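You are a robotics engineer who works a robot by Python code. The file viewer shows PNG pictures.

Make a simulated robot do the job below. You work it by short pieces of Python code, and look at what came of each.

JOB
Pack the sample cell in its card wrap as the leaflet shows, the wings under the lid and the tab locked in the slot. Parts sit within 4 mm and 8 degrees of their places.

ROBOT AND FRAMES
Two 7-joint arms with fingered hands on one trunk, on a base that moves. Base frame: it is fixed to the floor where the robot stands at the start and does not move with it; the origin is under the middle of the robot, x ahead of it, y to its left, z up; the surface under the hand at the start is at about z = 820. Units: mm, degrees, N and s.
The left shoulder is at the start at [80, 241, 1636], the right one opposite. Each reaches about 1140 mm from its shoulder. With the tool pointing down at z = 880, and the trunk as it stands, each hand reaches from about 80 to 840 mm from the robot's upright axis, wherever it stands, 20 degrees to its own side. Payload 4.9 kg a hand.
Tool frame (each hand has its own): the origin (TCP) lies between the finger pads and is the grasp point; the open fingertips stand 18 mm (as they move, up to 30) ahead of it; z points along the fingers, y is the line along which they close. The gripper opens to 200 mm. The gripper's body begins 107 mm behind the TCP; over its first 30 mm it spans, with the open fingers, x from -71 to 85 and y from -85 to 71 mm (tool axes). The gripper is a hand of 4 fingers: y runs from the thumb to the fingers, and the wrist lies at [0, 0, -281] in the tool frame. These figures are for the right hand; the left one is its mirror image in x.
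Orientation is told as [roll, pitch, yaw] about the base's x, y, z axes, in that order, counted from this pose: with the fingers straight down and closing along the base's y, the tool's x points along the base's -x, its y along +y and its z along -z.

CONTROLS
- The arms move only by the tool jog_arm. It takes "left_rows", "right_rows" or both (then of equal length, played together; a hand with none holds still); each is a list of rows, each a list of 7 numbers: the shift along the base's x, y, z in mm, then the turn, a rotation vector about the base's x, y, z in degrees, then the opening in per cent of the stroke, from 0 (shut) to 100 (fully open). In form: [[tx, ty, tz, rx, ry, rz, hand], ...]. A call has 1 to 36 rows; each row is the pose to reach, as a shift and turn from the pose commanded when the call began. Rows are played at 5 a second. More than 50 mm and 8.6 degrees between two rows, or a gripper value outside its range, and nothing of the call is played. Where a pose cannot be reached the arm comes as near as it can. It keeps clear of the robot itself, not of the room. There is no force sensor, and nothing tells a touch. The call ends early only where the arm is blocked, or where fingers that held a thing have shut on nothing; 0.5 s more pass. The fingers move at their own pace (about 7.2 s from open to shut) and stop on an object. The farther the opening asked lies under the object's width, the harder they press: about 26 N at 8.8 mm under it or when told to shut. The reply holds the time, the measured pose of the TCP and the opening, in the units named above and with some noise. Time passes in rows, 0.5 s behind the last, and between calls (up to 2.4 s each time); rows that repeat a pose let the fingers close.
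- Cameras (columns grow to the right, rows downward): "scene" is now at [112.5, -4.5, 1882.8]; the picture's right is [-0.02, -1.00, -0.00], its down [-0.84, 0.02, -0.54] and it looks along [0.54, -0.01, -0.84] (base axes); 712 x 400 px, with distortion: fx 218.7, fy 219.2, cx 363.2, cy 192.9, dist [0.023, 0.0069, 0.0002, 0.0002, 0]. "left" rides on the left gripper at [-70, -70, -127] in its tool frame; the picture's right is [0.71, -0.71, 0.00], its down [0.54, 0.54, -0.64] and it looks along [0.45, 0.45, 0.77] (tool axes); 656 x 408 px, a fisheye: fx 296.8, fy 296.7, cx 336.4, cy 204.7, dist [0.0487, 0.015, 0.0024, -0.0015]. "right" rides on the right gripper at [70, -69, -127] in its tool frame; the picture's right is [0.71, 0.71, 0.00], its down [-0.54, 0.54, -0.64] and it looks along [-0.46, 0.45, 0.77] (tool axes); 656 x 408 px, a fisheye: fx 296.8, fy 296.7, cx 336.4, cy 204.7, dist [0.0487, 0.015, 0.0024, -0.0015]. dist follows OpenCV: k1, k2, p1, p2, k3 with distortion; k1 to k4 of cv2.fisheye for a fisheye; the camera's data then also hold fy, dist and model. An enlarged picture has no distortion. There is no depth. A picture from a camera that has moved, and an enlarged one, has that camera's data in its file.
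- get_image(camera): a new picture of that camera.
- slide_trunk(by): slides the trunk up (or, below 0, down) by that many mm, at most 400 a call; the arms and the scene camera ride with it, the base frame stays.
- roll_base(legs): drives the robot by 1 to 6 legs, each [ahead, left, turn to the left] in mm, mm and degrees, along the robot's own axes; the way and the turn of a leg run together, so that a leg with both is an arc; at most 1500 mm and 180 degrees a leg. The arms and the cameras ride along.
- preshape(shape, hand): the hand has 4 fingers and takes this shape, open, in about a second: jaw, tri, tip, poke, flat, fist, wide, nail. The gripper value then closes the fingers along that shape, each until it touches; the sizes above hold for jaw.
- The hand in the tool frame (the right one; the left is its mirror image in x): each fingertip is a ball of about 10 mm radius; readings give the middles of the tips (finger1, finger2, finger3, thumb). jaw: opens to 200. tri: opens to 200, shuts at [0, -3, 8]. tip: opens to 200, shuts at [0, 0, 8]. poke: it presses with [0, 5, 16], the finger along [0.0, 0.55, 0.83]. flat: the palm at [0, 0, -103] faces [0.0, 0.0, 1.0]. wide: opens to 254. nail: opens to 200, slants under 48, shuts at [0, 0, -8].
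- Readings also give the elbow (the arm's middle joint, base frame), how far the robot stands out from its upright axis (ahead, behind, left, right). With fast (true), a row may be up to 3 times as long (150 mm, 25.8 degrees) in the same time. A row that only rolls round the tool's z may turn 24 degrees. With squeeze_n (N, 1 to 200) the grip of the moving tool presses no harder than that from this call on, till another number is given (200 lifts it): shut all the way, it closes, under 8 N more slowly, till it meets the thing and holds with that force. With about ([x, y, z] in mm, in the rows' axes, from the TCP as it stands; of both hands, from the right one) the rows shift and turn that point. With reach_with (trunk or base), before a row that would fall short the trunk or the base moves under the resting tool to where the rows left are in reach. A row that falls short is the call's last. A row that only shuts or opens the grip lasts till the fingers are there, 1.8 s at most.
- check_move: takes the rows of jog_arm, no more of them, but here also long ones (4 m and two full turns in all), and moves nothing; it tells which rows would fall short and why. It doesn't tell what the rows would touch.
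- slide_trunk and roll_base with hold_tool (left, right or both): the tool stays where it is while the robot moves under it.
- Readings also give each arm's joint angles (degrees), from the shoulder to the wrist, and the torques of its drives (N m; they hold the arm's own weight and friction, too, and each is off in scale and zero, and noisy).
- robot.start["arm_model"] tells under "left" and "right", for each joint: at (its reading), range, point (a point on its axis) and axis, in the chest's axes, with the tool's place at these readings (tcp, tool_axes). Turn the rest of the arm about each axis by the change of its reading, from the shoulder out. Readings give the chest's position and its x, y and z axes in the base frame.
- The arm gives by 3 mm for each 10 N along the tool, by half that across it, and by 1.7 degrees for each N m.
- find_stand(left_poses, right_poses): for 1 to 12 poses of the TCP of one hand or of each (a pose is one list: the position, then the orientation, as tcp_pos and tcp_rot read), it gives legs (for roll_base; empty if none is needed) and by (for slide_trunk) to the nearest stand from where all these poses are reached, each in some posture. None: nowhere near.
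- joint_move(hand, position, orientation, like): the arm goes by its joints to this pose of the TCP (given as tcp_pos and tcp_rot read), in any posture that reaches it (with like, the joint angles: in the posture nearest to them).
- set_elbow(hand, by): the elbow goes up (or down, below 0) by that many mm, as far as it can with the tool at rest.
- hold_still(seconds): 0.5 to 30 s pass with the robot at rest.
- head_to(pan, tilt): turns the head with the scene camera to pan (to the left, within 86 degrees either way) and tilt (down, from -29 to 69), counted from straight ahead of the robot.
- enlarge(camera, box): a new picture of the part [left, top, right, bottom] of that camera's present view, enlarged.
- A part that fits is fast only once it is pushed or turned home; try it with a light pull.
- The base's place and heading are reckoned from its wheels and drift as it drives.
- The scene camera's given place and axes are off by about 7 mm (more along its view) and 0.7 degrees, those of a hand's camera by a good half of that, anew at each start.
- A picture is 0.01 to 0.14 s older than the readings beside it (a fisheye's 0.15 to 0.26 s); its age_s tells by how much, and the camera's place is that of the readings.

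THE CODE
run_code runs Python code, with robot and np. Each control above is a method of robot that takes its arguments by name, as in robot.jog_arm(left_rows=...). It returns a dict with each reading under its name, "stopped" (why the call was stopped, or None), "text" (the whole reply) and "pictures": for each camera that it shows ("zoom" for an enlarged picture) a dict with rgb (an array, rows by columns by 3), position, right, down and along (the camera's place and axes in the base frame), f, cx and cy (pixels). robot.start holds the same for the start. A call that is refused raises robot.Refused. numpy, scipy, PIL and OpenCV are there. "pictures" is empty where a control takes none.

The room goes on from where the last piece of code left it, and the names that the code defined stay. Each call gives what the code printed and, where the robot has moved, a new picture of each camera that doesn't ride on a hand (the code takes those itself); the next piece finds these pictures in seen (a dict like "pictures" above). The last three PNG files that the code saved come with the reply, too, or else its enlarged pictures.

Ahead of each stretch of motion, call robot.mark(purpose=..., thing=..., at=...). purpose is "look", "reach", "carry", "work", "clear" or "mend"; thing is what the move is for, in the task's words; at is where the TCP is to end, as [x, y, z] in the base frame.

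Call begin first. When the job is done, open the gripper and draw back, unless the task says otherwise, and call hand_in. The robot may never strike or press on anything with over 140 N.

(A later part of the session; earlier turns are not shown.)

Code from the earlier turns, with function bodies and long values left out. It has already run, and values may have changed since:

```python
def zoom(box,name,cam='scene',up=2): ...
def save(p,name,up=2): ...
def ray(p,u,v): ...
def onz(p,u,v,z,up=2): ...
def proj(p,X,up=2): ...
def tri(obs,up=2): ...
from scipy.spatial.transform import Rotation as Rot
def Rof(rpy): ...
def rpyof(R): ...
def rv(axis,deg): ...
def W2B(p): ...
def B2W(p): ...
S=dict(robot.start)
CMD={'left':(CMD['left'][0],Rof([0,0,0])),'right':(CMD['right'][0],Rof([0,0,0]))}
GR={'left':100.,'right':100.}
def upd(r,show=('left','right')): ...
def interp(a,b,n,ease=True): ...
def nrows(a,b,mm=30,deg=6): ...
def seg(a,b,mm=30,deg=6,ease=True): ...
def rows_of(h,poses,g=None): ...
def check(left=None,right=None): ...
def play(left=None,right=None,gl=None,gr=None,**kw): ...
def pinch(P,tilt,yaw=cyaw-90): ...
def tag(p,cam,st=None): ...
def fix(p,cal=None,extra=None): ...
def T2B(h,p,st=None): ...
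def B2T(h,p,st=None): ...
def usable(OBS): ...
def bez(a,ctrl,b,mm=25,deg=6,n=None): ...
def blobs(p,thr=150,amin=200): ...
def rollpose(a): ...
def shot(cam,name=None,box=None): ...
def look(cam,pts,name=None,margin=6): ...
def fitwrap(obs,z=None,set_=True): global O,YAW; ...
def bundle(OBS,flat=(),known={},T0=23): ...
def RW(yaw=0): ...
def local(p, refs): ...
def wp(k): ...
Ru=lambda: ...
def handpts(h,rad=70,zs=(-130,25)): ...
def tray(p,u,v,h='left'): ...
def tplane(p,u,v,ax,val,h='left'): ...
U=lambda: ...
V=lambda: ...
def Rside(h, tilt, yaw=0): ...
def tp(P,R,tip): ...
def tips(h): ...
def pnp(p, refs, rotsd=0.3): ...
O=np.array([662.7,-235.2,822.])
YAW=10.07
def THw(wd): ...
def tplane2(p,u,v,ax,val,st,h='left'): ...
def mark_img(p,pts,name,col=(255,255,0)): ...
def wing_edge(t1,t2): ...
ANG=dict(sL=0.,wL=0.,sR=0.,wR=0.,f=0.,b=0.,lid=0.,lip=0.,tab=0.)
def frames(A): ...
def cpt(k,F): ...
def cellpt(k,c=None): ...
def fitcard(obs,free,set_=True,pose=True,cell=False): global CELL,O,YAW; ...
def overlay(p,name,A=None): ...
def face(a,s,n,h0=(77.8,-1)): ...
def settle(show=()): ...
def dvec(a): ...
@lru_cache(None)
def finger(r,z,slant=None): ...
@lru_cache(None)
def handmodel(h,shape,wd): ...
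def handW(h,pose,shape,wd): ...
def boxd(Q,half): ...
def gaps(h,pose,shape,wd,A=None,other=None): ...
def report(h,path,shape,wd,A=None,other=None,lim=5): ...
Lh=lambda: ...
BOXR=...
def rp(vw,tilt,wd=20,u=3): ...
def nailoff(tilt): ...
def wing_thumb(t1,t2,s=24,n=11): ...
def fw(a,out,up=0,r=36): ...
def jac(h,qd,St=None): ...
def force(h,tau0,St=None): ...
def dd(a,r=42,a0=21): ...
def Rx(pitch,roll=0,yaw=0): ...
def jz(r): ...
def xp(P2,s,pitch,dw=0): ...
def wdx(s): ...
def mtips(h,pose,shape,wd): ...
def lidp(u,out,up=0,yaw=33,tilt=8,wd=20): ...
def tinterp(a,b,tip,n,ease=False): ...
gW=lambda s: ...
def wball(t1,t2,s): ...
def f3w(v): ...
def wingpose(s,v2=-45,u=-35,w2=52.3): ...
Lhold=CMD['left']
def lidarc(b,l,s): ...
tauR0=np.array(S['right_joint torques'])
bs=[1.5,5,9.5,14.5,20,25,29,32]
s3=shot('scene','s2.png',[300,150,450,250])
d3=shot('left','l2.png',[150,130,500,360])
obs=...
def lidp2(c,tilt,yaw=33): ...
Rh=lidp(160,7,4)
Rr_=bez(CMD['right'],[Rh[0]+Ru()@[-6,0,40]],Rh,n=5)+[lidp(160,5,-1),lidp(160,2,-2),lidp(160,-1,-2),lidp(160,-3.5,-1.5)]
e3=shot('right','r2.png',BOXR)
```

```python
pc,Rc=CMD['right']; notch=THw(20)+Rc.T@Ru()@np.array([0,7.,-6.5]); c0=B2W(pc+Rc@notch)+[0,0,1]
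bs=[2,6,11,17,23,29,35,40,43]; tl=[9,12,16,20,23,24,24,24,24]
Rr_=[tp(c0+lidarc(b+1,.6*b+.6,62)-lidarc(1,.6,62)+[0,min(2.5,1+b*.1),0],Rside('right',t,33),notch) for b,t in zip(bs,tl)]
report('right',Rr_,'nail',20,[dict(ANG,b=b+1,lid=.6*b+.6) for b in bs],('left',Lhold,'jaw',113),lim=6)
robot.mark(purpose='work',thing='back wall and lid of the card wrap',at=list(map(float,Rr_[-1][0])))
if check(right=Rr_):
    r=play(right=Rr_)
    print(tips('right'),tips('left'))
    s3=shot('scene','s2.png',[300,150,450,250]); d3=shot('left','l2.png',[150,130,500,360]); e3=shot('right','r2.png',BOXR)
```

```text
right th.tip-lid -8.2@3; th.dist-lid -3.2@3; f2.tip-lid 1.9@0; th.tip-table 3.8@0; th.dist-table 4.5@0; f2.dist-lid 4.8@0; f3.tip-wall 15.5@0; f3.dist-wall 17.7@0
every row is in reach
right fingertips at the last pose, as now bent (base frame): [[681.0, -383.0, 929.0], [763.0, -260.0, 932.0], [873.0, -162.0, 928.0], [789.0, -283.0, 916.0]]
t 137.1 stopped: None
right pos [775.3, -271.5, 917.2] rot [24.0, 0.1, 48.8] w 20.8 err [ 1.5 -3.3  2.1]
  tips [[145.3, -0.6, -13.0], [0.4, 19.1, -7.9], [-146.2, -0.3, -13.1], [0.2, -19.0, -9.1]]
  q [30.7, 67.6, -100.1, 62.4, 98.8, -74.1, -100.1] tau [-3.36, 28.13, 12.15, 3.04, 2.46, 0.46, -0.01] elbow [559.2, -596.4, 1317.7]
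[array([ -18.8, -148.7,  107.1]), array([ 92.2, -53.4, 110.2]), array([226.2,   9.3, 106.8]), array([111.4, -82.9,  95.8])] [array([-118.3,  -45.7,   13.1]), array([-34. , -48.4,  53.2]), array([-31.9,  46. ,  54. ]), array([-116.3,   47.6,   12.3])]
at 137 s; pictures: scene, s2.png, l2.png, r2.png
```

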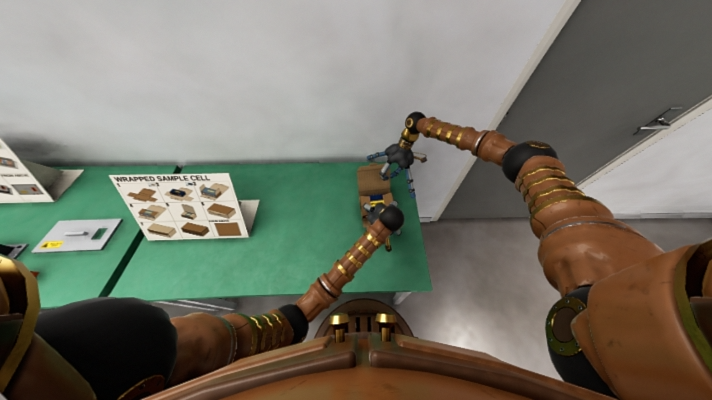

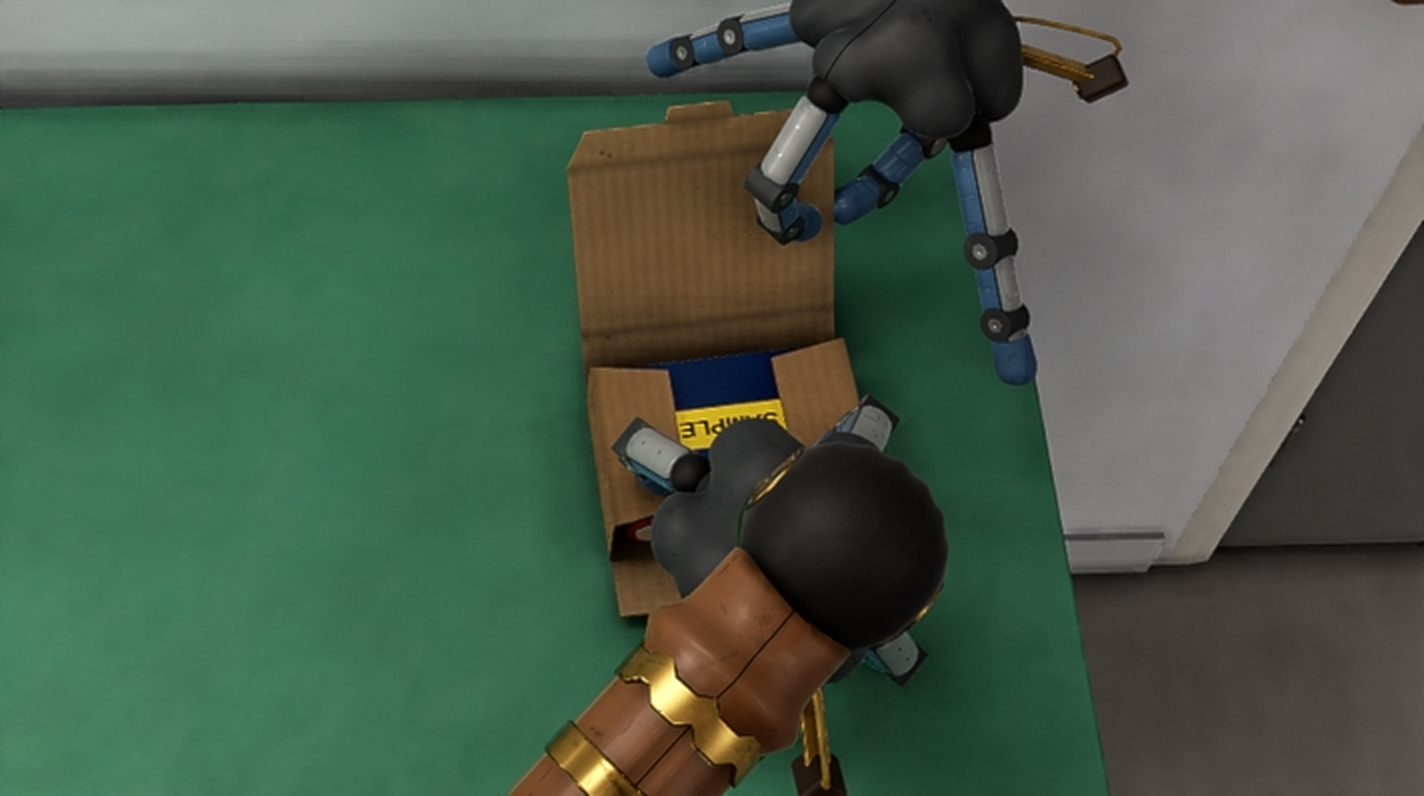

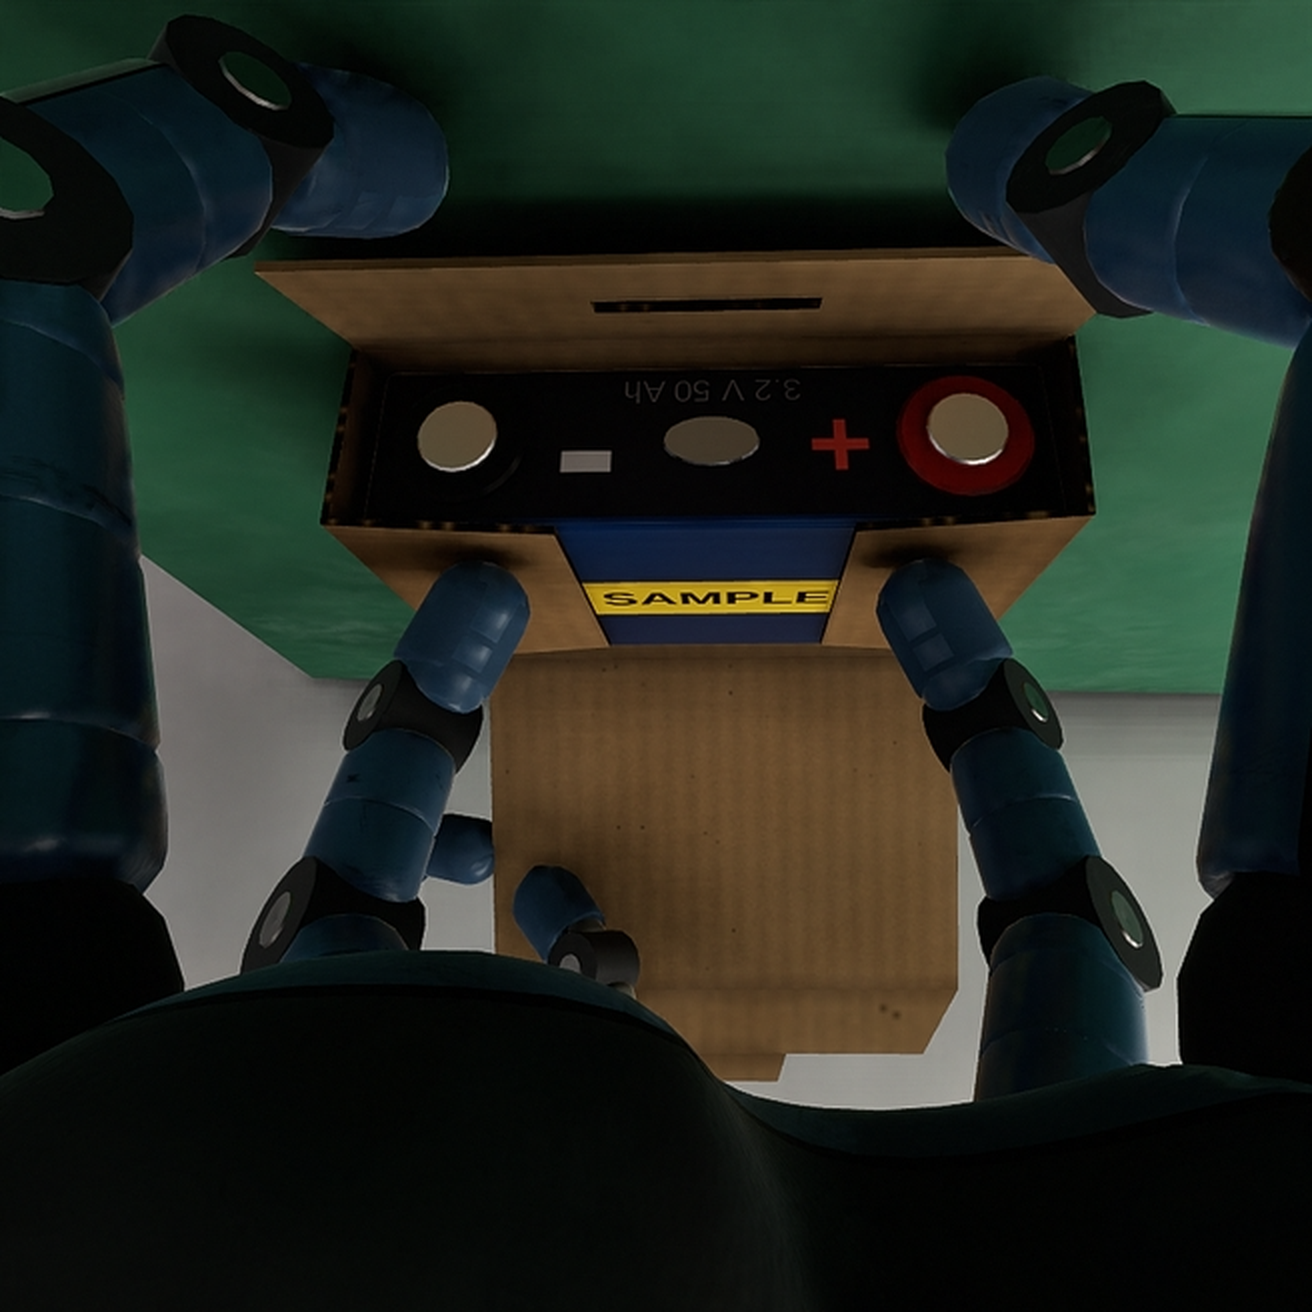

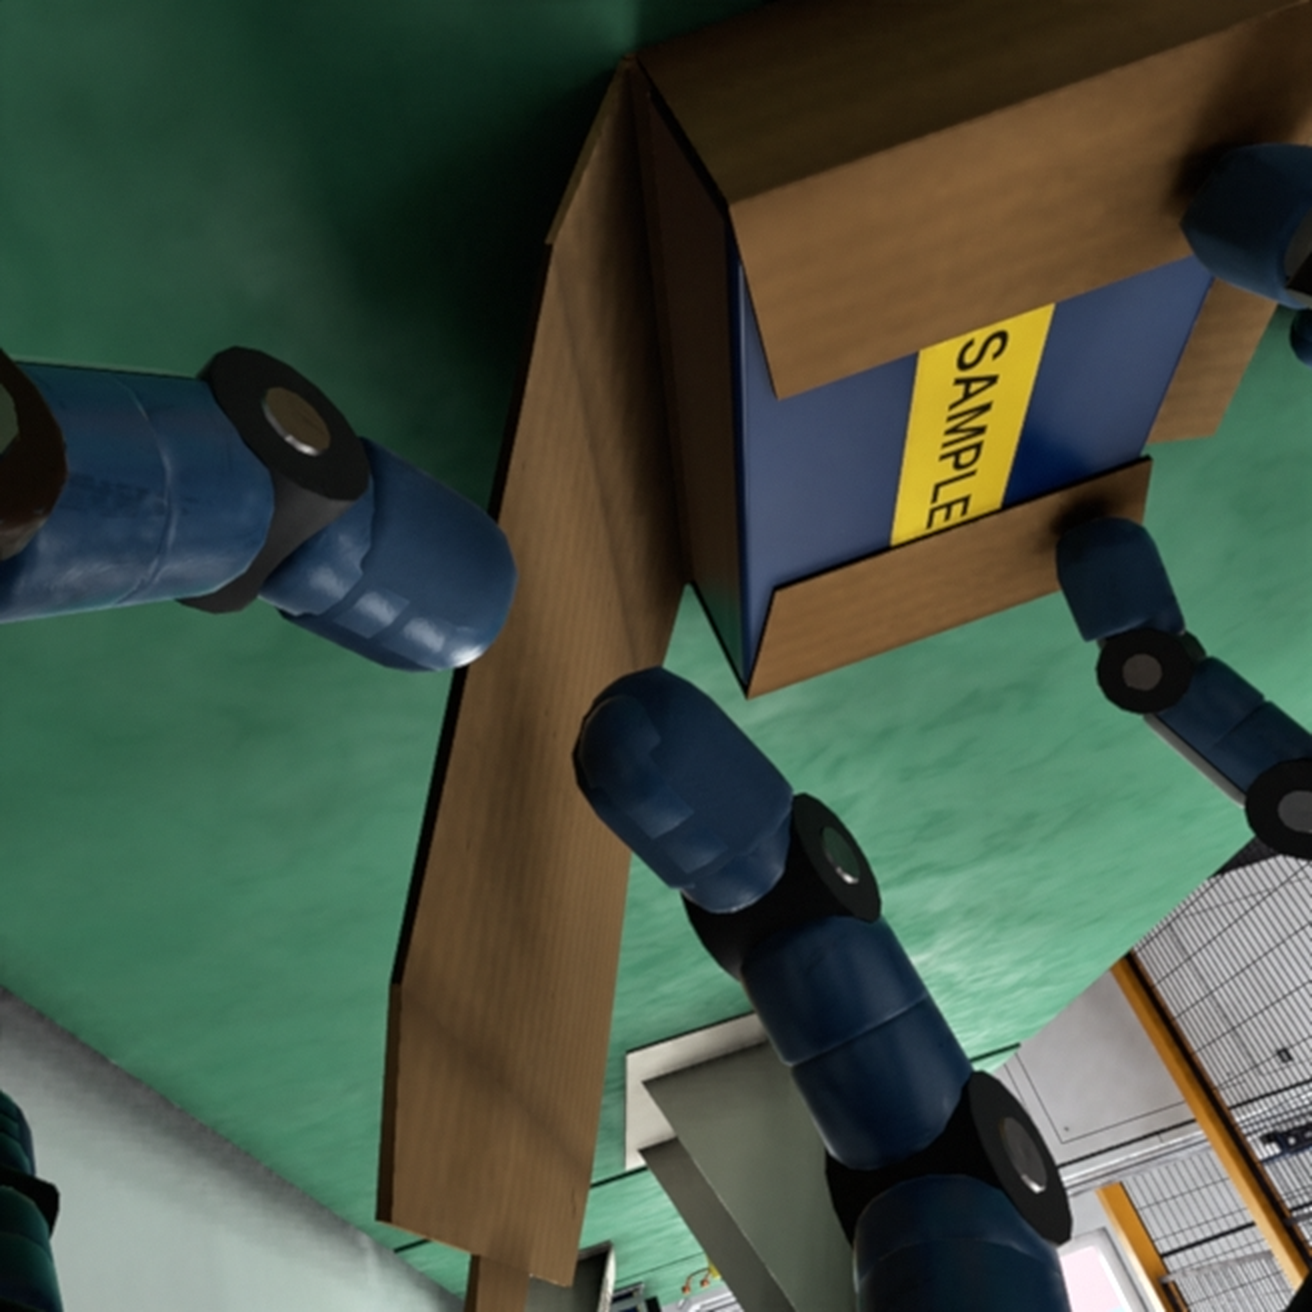

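```python
obs=[('lidR',e3,(402,983)),('lipR',e3,(391,1221)),('lipL',e3,(573,1286)),('backR',e3,(553,242)),('bBL',e3,(686,583)),('sLb-',e3,(748,699)),('wLb-',e3,(775,590)),('wLf-',e3,(1151,460)),('wRb-',e3,(778,399)),('sRb-',e3,(731,207)),('fL',e3,(1217,436)),
 ('lipL',s3,(584,132)),('lidL',s3,(567,171)),('tabL',s3,(670,106)),('tabR',s3,(728,101)),('fL',s3,(621,616)),('wLb-',s3,(667,371)),('wRb-',s3,(770,357)),('sRb-',s3,(842,338)),
 ('fR',d3,(254,271)),('slot1',d3,(592,302)),('slot4',d3,(822,297)),('sRf-',d3,(320,524)),('sLf-',d3,(1097,515)),('lipL',d3,(923,1052)),('tabL',d3,(777,1080)),('lidL',d3,(957,990))]
fitcard(obs,['f','sR','wR','sL','wL','b','lid'],cell=False); print(O,YAW); Amax=dict(ANG)
PK=np.array([0.6,2,6])
def pk(P,tilt,yaw): return tp(P,Rside('right',tilt,yaw),PK)
Rpre=pk([125,-112,88],42,16)
Rr_=bez(CMD['right'],[CMD['right'][0]+Ru()@[6,-30,0]],Rpre,n=6)
for A_ in (ANG,dict(ANG,b=32,lid=19),dict(ANG,b=20,lid=12)):
    report('right',Rr_,'nail',20,A_,('left',Lhold,'jaw',113),lim=8)
report('right',[Rpre],'poke',20,A_,('left',Lhold,'jaw',113),lim=12)
check(right=Rr_)
```

```text
pose d [0.1 1.1 0.3] cell [ 3.6  0.2 -0.3] {'f': (14.9, 0.5), 'sR': (92.1, 0.4), 'wR': (89.3, 0.7), 'sL': (93.8, 0.5), 'wL': (87.6, 0.9), 'b': (53.0, 0.5), 'lid': (11.4, 0.7)} cam shifts {('right', 137.1): array([-0.3,  1.2,  0.9]), ('scene', 137.1): array([ 0.1, -0.2, -0.1]), ('left', 137.1): array([-0. ,  0.4, -0.9])} worst bBL 3.1
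[ 660.8 -235.5  822. ] 16.303743506984
right f2.tip-lid 0.5@2; th.tip-lid 1.7@0; f2.dist-lid 2.8@3; f2.mid-lid 6.0@4; th.dist-lid 7.5@0; f3.tip-wall 11.2@5; f3.dist-wall 13.3@5; f3.mid-wall 22.4@5
right f3.tip-wall 11.2@5; f3.dist-wall 13.3@5; f3.mid-wall 22.4@5
right f3.tip-tab 7.7@0; f3.tip-wall 11.2@5; f3.dist-wall 13.3@5; f3.mid-wall 22.4@5
right 
every row is in reach
right fingertips at the last pose, as now bent (base frame): [[696.0, -398.0, 925.0], [810.0, -306.0, 933.0], [943.0, -242.0, 924.0], [826.0, -330.0, 909.0]]
at 137 s; pictures: scene
```

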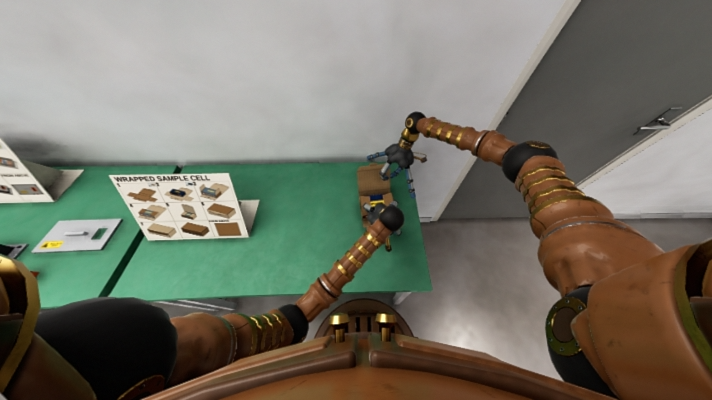

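```python
Rpre=pk([116,-114,88],42,16)
Rr_=bez(CMD['right'],[CMD['right'][0]+Ru()@[6,-30,0]],Rpre,n=6)
robot.mark(purpose='clear',thing='lid of the card wrap',at=list(map(float,Rr_[-1][0])))
r=play(right=Rr_)
r=robot.preshape(shape='poke',hand='right'); GR['right']=100; upd(r,('right',))
print(tips('right'))
s3=shot('scene','s2.png',[300,150,450,250]); d3=shot('left','l2.png',[150,130,500,360]); e3=shot('right','r2.png',[120,40,560,380])
```

```text
t 138.8 stopped: None
right pos [808.1, -318.0, 915.6] rot [42.2, 0.1, 32.3] w 20.1 err [ 0.5 -1.3  2.5]
  tips [[145.3, -0.6, -13.0], [0.4, 19.1, -7.9], [-146.2, -0.3, -13.1], [0.3, -20.5, -8.1]]
  q [31.9, 61.7, -90.4, 42.8, 112.6, -79.9, -109.7] tau [1.01, 32.85, 8.63, 1.92, 1.44, -0.26, 0.12] elbow [541.2, -598.3, 1284.6]
t 140.4 stopped: None
right pos [808.3, -318.4, 915.5] rot [42.0, 0.1, 32.3] w 0.1 err [ 0.7 -1.7  2.4]
  tips [[33.2, 0.5, -36.8], [0.1, 32.8, -36.6], [-33.2, -0.1, -37.8], [0.3, 1.5, 7.1]]
  q [31.9, 61.7, -90.5, 42.9, 112.5, -79.9, -109.6] tau [0.21, 31.87, 8.51, 1.6, 1.46, -0.38, 0.11] elbow [542.9, -599.4, 1284.8]
[array([  93.1, -153.4,  121.2]), array([ 118.3, -121.1,  142.6]), array([ 157.2, -136.2,  121.5]), array([ 116.3, -115.4,   89.2])]
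at 140 s; pictures: scene, s2.png, l2.png, r2.png
```

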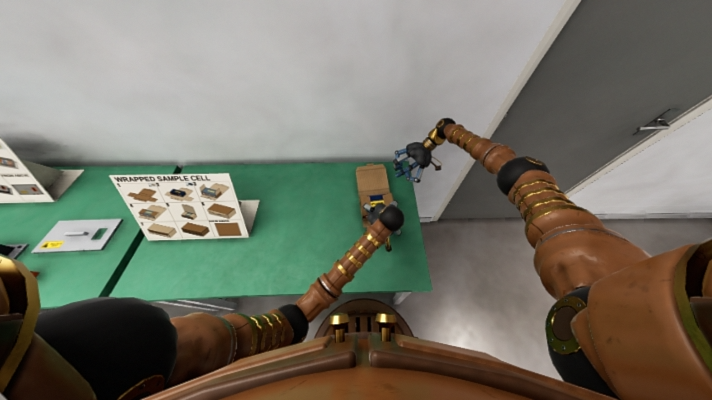

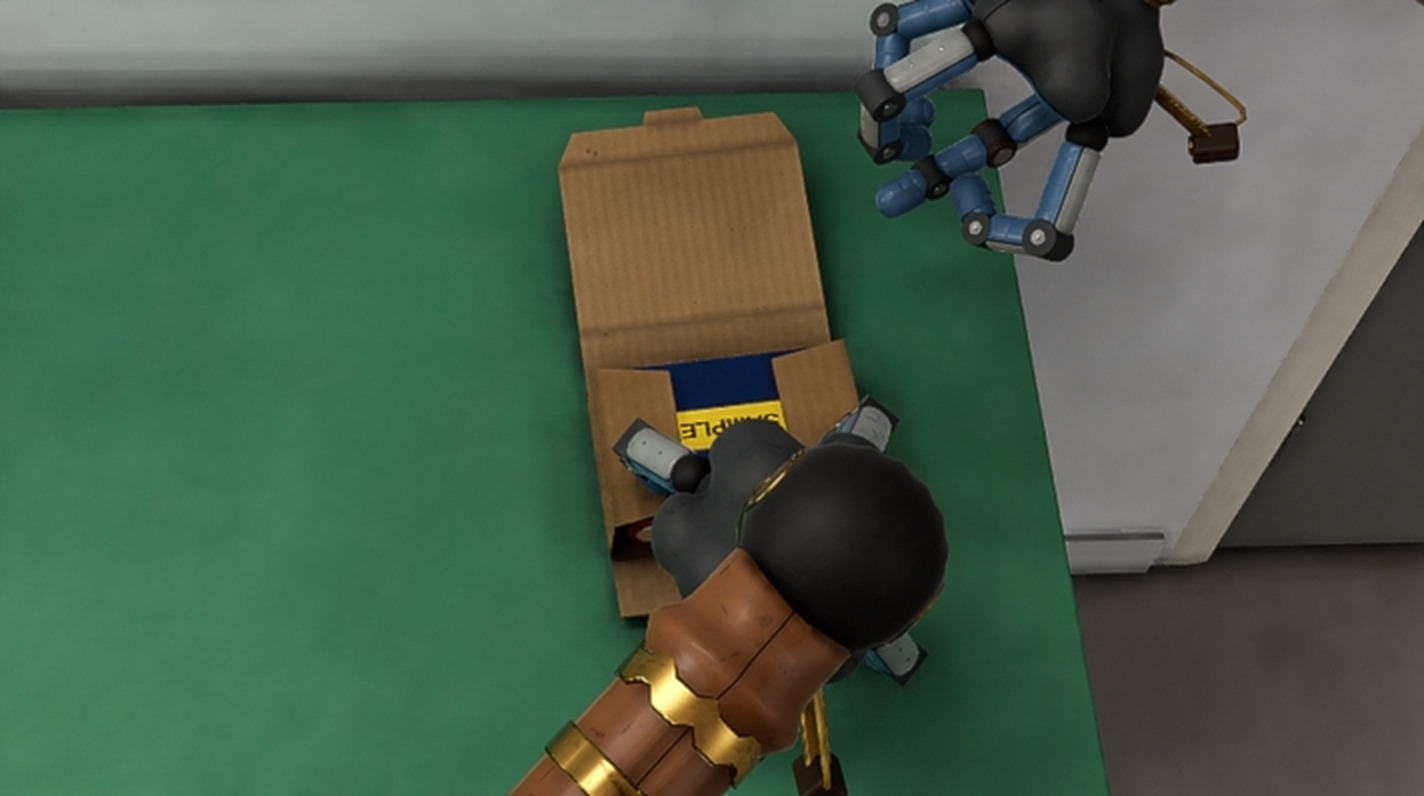

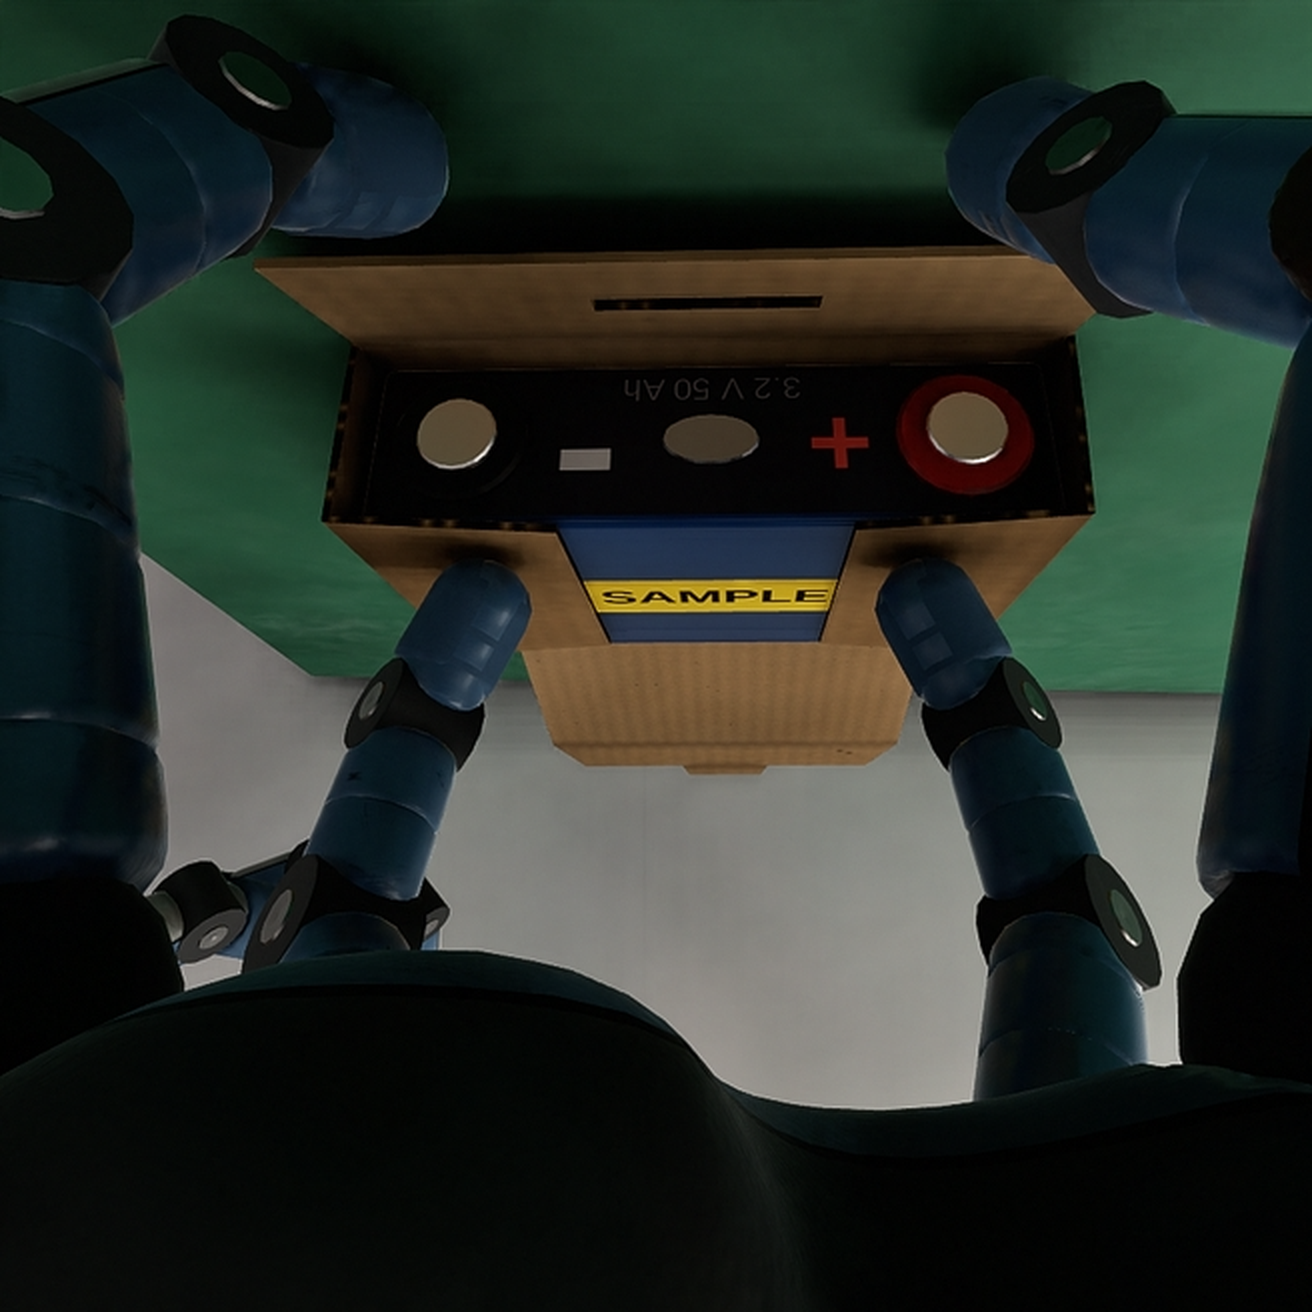

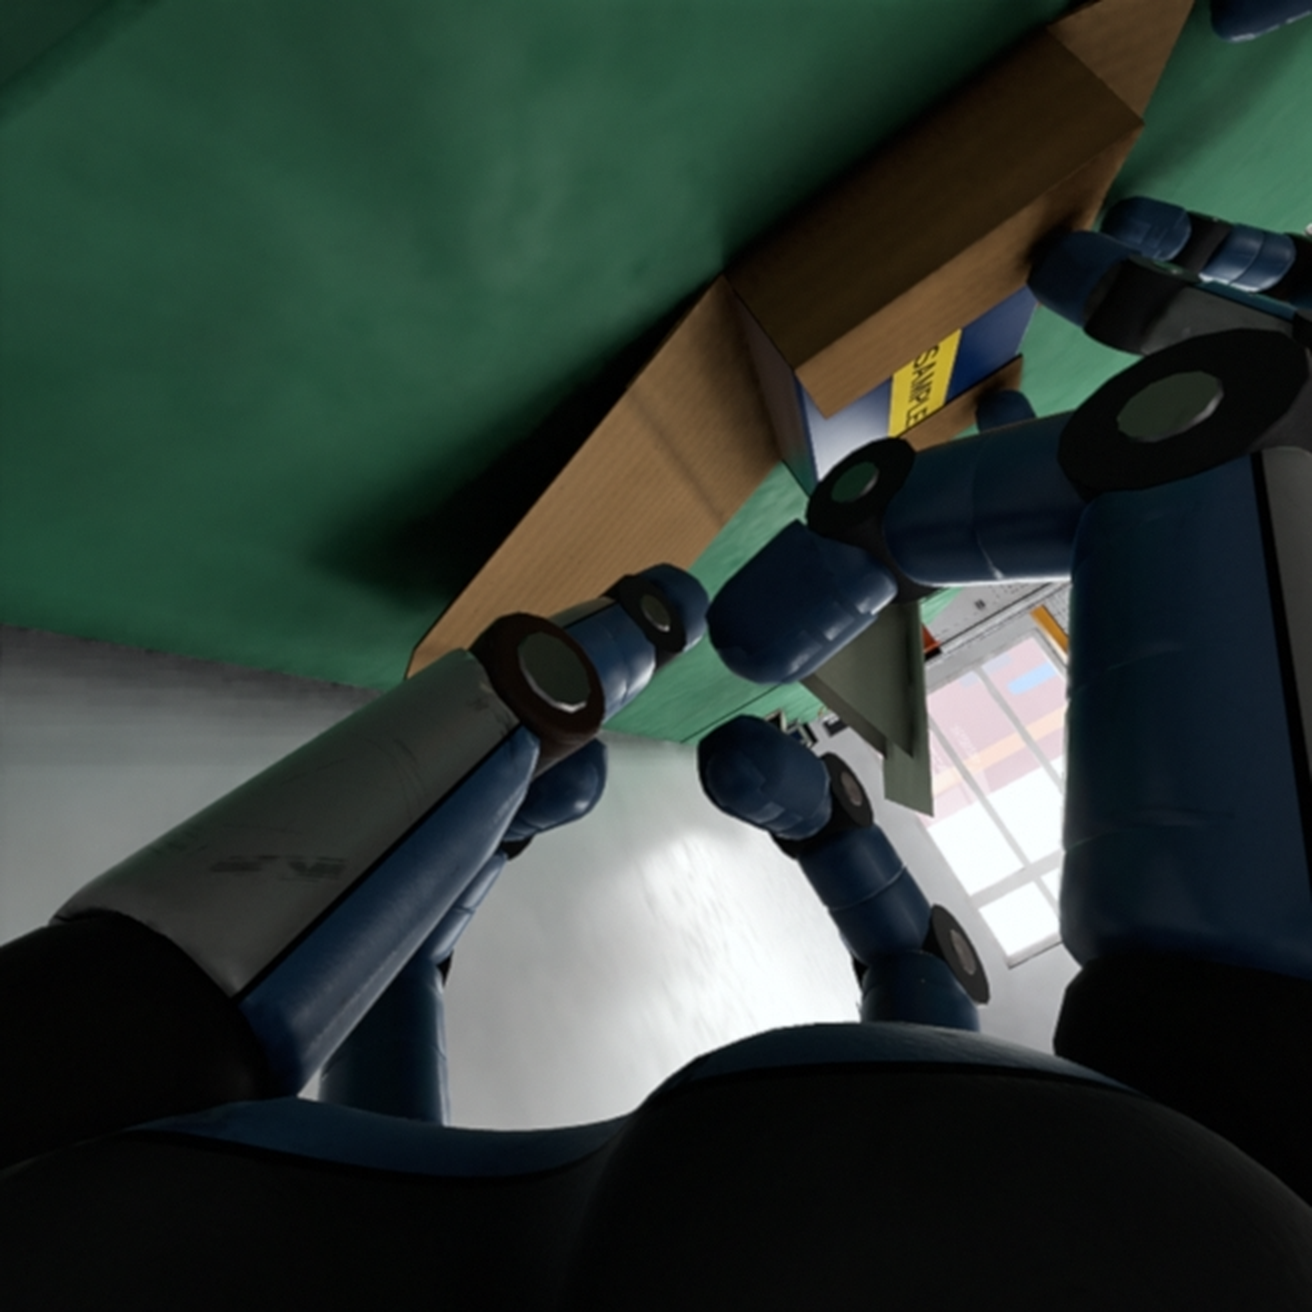

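```python
obs=[('lidR',e3,(416,650)),('backR',e3,(629,391)),('wRb-',e3,(826,417)),('sRb-',e3,(793,370)),('sRf-',e3,(1144,122)),
 ('lipL',s3,(572,135)),('lidL',s3,(558,168)),('tabL',s3,(646,112)),('tabR',s3,(697,106)),('lipR',s3,(774,113)),('lidR',s3,(797,141)),('fL',s3,(621,616)),('wLb-',s3,(669,371)),('wRb-',s3,(771,358)),('sRb-',s3,(843,339)),
 ('fR',d3,(254,269)),('slot1',d3,(592,299)),('slot4',d3,(823,296)),('sRf-',d3,(320,521)),('sLf-',d3,(1097,513)),('lipL',d3,(865,765)),('tabL',d3,(761,773)),('tabR',d3,(689,773)),('lidL',d3,(897,744)),('lidR',d3,(553,745)),('lipR',d3,(585,766))]
fitcard(obs,['b','lid'],cell=False); print(O,YAW)
def lidball(b,l,s,v=-60,n=11):
    a=np.radians(b+l); return lidarc(b,l,s)+[n*np.sin(a),v,-n*np.cos(a)]
b0,l0=ANG['b'],ANG['lid']
P1=pk(lidball(b0,l0,98,-62,20),42,0)
Ra=bez(CMD['right'],[P1[0]+Ru()@[-5,-60,8],P1[0]+Ru()@[0,-45,0]],P1,n=8)
Lo=('left',Lhold,'jaw',113)
report('right',Ra,'poke',20,None,Lo,lim=8)
KA=[(b0+4,l0+1),(34,8),(46,12),(57,18),(66,26),(74,33),(81,39),(86,43),(89,45)]
tl=[43,45,47,48,48,48,48,48,48]; yw=[0,2,4,7,10,13,16,19,22]
Rb=[pk(lidball(b,l,98,-62),t,y) for (b,l),t,y in zip(KA,tl,yw)]
for p_,(b,l) in zip(Rb,KA):
    print(round(b),round(l),end=' '); report('right',[p_],'poke',20,dict(ANG,b=b,lid=l),Lo,lim=10)
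check(right=Ra+Rb)
```

```text
pose d [ 0.3 -0.5 -0.1] cell [ 3.6  0.2 -0.3] {'b': (16.8, 0.9), 'lid': (-0.5, 1.2)} cam shifts {('right', 140.4): array([0.3, 0.5, 1.3]), ('scene', 140.4): array([ 0.1, -0.2, -0. ]), ('left', 140.4): array([-0.8,  0.9, -0.4])} worst wRb- 1.7
[ 661.3 -235.9  822. ] 16.202006714940747
right f3.mid-wall -11.7@5; f3.prox-wall -10.0@5; th.dist-lid -2.0@7; th.mid-lid 0.4@7; th.dist-lip 4.2@7; body-wall 6.4@5; th.mid-lip 7.6@7; wrist-wall 22.7@4; f3.dist-wall 22.8@5
21 1 right th.dist-lid -9.3@0; f3.mid-wall -3.8@0; f3.prox-wall -1.8@0; th.tip-lid 0.2@0; th.dist-lip 0.5@0; th.mid-lid 0.7@0; th.tip-lip 6.3@0; th.mid-lip 7.4@0; body-wall 17.9@0
34 8 right th.dist-lid -6.7@0; th.dist-lip -0.8@0; th.tip-lid 0.4@0; th.mid-lid 0.8@0; th.mid-lip 6.4@0; th.tip-lip 6.5@0; f3.mid-wall 14.6@0; f3.prox-wall 16.4@0
46 12 right th.dist-lid -3.6@0; th.dist-lip 0.3@0; th.tip-lid 0.5@0; th.mid-lid 2.1@0; f2.tip-lip 5.7@0; th.tip-lip 6.7@0; th.mid-lip 7.4@0; f2.dist-lip 8.7@0
57 18 right th.dist-lid -0.1@0; th.tip-lid 0.6@0; th.dist-lip 2.2@0; f2.tip-lip 3.1@0; th.mid-lid 5.1@0; f2.dist-lip 6.1@0; th.tip-lip 6.9@0; th.mid-lip 9.6@0
66 26 right th.tip-lid 0.6@0; th.dist-lid 1.2@0; th.dist-lip 4.4@0; th.tip-lip 7.0@0; th.mid-lid 8.9@0
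74 33 right th.tip-lid 0.6@0; th.dist-lid 2.2@0; th.dist-lip 6.3@0; th.tip-lip 7.1@0
81 39 right th.tip-lid 0.5@0; th.dist-lid 2.9@0; th.tip-lip 7.2@0; th.dist-lip 7.3@0
86 43 right th.tip-lid 0.4@0; th.dist-lid 3.3@0; th.tip-lip 7.2@0; th.dist-lip 8.1@0
89 45 right th.tip-lid 0.4@0; th.dist-lid 3.5@0; th.tip-lip 7.2@0; th.dist-lip 8.7@0; th.tip-otherhand 22.9@0
right hand would fall short: row 4, 5, 6, 7, 8 (row 4: the arm is stretched; short by 21.0 mm and 2.0 degrees; another posture of the arm reaches the last pose; with reach_with the robot looks for a place from which the rows are in reach)
right fingertips at the last pose, as now bent (base frame): [[667.0, -344.0, 973.0], [679.0, -306.0, 998.0], [719.0, -304.0, 974.0], [672.0, -297.0, 945.0]]
at 140 s; pictures: scene
```

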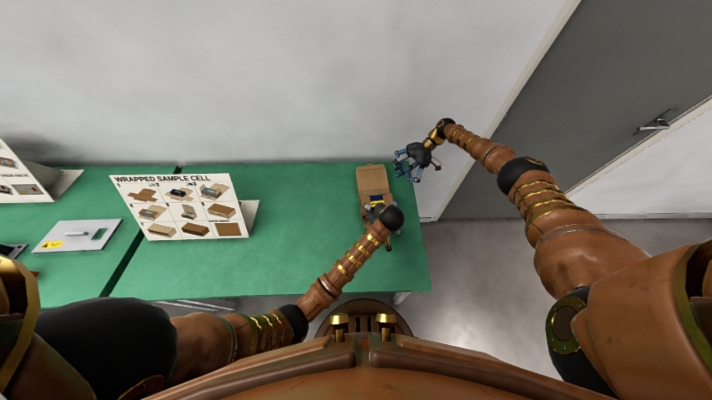

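```python
P1=pk(lidball(b0,l0,92,-63,22),44,-20)
Ra=bez(CMD['right'],[P1[0]+Ru()@[-35,-55,8],P1[0]+Ru()@[-12,-40,0]],P1,n=8)
report('right',Ra,'poke',20,None,Lo,lim=8)
KA=[(24,2),(35,7),(47,12),(58,18),(67,26),(75,33),(82,38),(87,42),(89,44)]
tl=[47,50,52,52,52,51,50,49,48]; yw=[-17,-11,-5,1,7,12,16,19,22]; nn=[18,16,14,12,11,11,11,11,11]; sv=[93,95,98,100,100,99,98,97,96]
Rb=[pk(lidball(b,l,s,-62,n_),t,y) for (b,l),t,y,n_,s in zip(KA,tl,yw,nn,sv)]
for p_,(b,l) in zip(Rb,KA):
    print(round(b),round(l),end=' '); report('right',[p_],'poke',20,dict(ANG,b=b,lid=l),Lo,lim=10)
check(right=Ra+Rb)
print([round(np.linalg.norm(b[0]-a[0])) for a,b in zip(Ra+Rb,(Ra+Rb)[1:])],[round(np.degrees(Rot.from_matrix(b[1]@a[1].T).magnitude()),1) for a,b in zip(Ra+Rb,(Ra+Rb)[1:])])
```

```text
right th.dist-lid -1.4@7; th.mid-lid 0.6@7; f1.dist-lid 5.3@7; f1.tip-lid 5.4@7; f3.mid-wall 12.6@6; f3.prox-wall 16.3@6
24 2 right th.dist-lid -3.6@0; th.mid-lid 0.4@0; th.tip-lid 7.3@0; f3.mid-wall 15.4@0; f3.prox-wall 19.1@0
35 7 right th.dist-lid -3.2@0; th.mid-lid 1.9@0; th.tip-lid 5.4@0; th.dist-lip 6.0@0; f3.mid-wall 23.9@0
47 12 right th.dist-lid -1.9@0; f2.tip-lip 3.1@0; th.dist-lip 3.1@0; th.mid-lid 3.4@0; th.tip-lid 3.5@0; f2.dist-lip 5.7@0; th.tip-lip 8.7@0; th.mid-lip 9.1@0
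58 18 right th.dist-lid -0.2@0; th.tip-lid 1.6@0; th.dist-lip 1.9@0; f2.tip-lip 4.7@0; th.mid-lid 5.3@0; th.tip-lip 6.1@0; f2.dist-lip 7.8@0
67 26 right th.tip-lid 0.6@0; th.dist-lid 1.0@0; th.dist-lip 3.5@0; th.tip-lip 5.5@0; th.mid-lid 8.7@0
75 33 right th.tip-lid 0.6@0; th.dist-lid 2.0@0; th.dist-lip 5.8@0; th.tip-lip 6.3@0
82 38 right th.tip-lid 0.5@0; th.dist-lid 2.8@0; th.tip-lip 7.2@0; th.dist-lip 7.4@0
87 42 right th.tip-lid 0.4@0; th.dist-lid 3.2@0; th.tip-lip 8.0@0; th.dist-lip 8.8@0
89 44 right th.tip-lid 0.4@0; th.dist-lid 3.5@0; th.tip-lip 8.8@0
every row is in reach
right fingertips at the last pose, as now bent (base frame): [[670.0, -343.0, 973.0], [682.0, -306.0, 997.0], [722.0, -303.0, 973.0], [675.0, -296.0, 945.0]]
[15, 18, 20, 20, 18, 15, 11, 25, 37, 40, 40, 37, 31, 25, 18, 8] [np.float64(4.3), np.float64(5.2), np.float64(5.6), np.float64(5.6), np.float64(5.2), np.float64(4.3), np.float64(3.0), np.float64(4.2), np.float64(6.7), np.float64(6.3), np.float64(6.0), np.float64(6.0), np.float64(5.1), np.float64(4.1), np.float64(3.2), np.float64(3.2)]
at 140 s; pictures: scene
```

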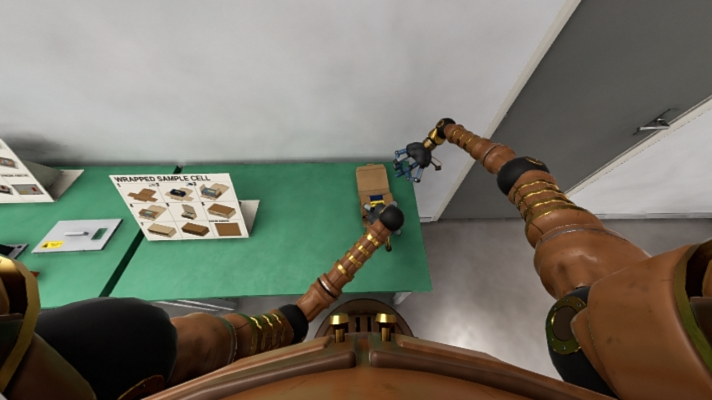

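```python
KK=np.array([[24,2,93,18,47,-17],[35,7,95,16,50,-11],[47,12,98,14,52,-5],[58,18,101,12,52,1],[67,26,101,11,52,7],[75,32,100,11,51,12],[82,37,98,11,50,16],[87,40,97,11,49,19],[89,42,96,11,48,22]],float)
tt=np.linspace(0,8,12); KI=np.stack([np.interp(tt,np.arange(9),KK[:,k]) for k in range(6)],1)
Rb=[pk(lidball(b,l,s,-61,n_),t,y) for b,l,s,n_,t,y in KI]
robot.mark(purpose='reach',thing='lid of the card wrap',at=list(map(float,Ra[-1][0])))
r=play(right=Ra)
e2=shot('right','r1.png',[120,40,560,380])
assert not r.get('stopped') and np.linalg.norm(np.array(S['right_tcp_pos'])-CMD['right'][0])<6
robot.mark(purpose='work',thing='back wall and lid of the card wrap',at=list(map(float,Rb[-1][0])))
r=play(right=Rb)
print(tips('right'),tips('left'))
s3=shot('scene','s2.png',[300,150,450,250]); d3=shot('left','l2.png',[150,130,500,360]); e3=shot('right','r2.png',[120,40,560,380])
```

```text
t 143.1 stopped: None
right pos [860.0, -248.3, 844.1] rot [44.0, 0.1, -3.9] w 0.1 err [-2.4  0.5  2.3]
  tips [[34.1, 0.4, -37.9], [0.3, 34.7, -38.0], [-34.5, -0.1, -39.0], [-0.6, -1.1, 8.4]]
  q [34.1, 53.3, -89.9, 48.6, 109.3, -49.9, -82.7] tau [0.17, 29.07, 8.07, 3.47, 1.14, 0.43, 0.1] elbow [506.6, -598.8, 1229.6]
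t 146.0 stopped: None
right pos [679.4, -298.6, 950.4] rot [48.2, 0.4, 38.2] w 0.1 err [-2.3  0.2  2. ]
  tips [[34.1, 0.4, -37.9], [0.3, 34.7, -38.0], [-34.5, -0.1, -39.0], [0.1, 3.6, 5.4]]
  q [48.3, 59.4, -98.0, 74.0, 111.2, -78.1, -99.0] tau [0.36, 25.61, 10.68, 3.42, 1.44, -0.27, 0.08] elbow [485.8, -693.8, 1263.3]
[array([ -21.1, -103.9,  154.2]), array([  1.9, -70.1, 179.6]), array([ 43. , -79.3, 154.1]), array([ -2.6, -59.4, 127.5])] [array([-118.5,  -45.8,   13.2]), array([-34.7, -48. ,  53.7]), array([-32.1,  45.9,  53.5]), array([-116.1,   47.4,   12.1])]
at 146 s; pictures: scene, s2.png, l2.png, r2.png
```

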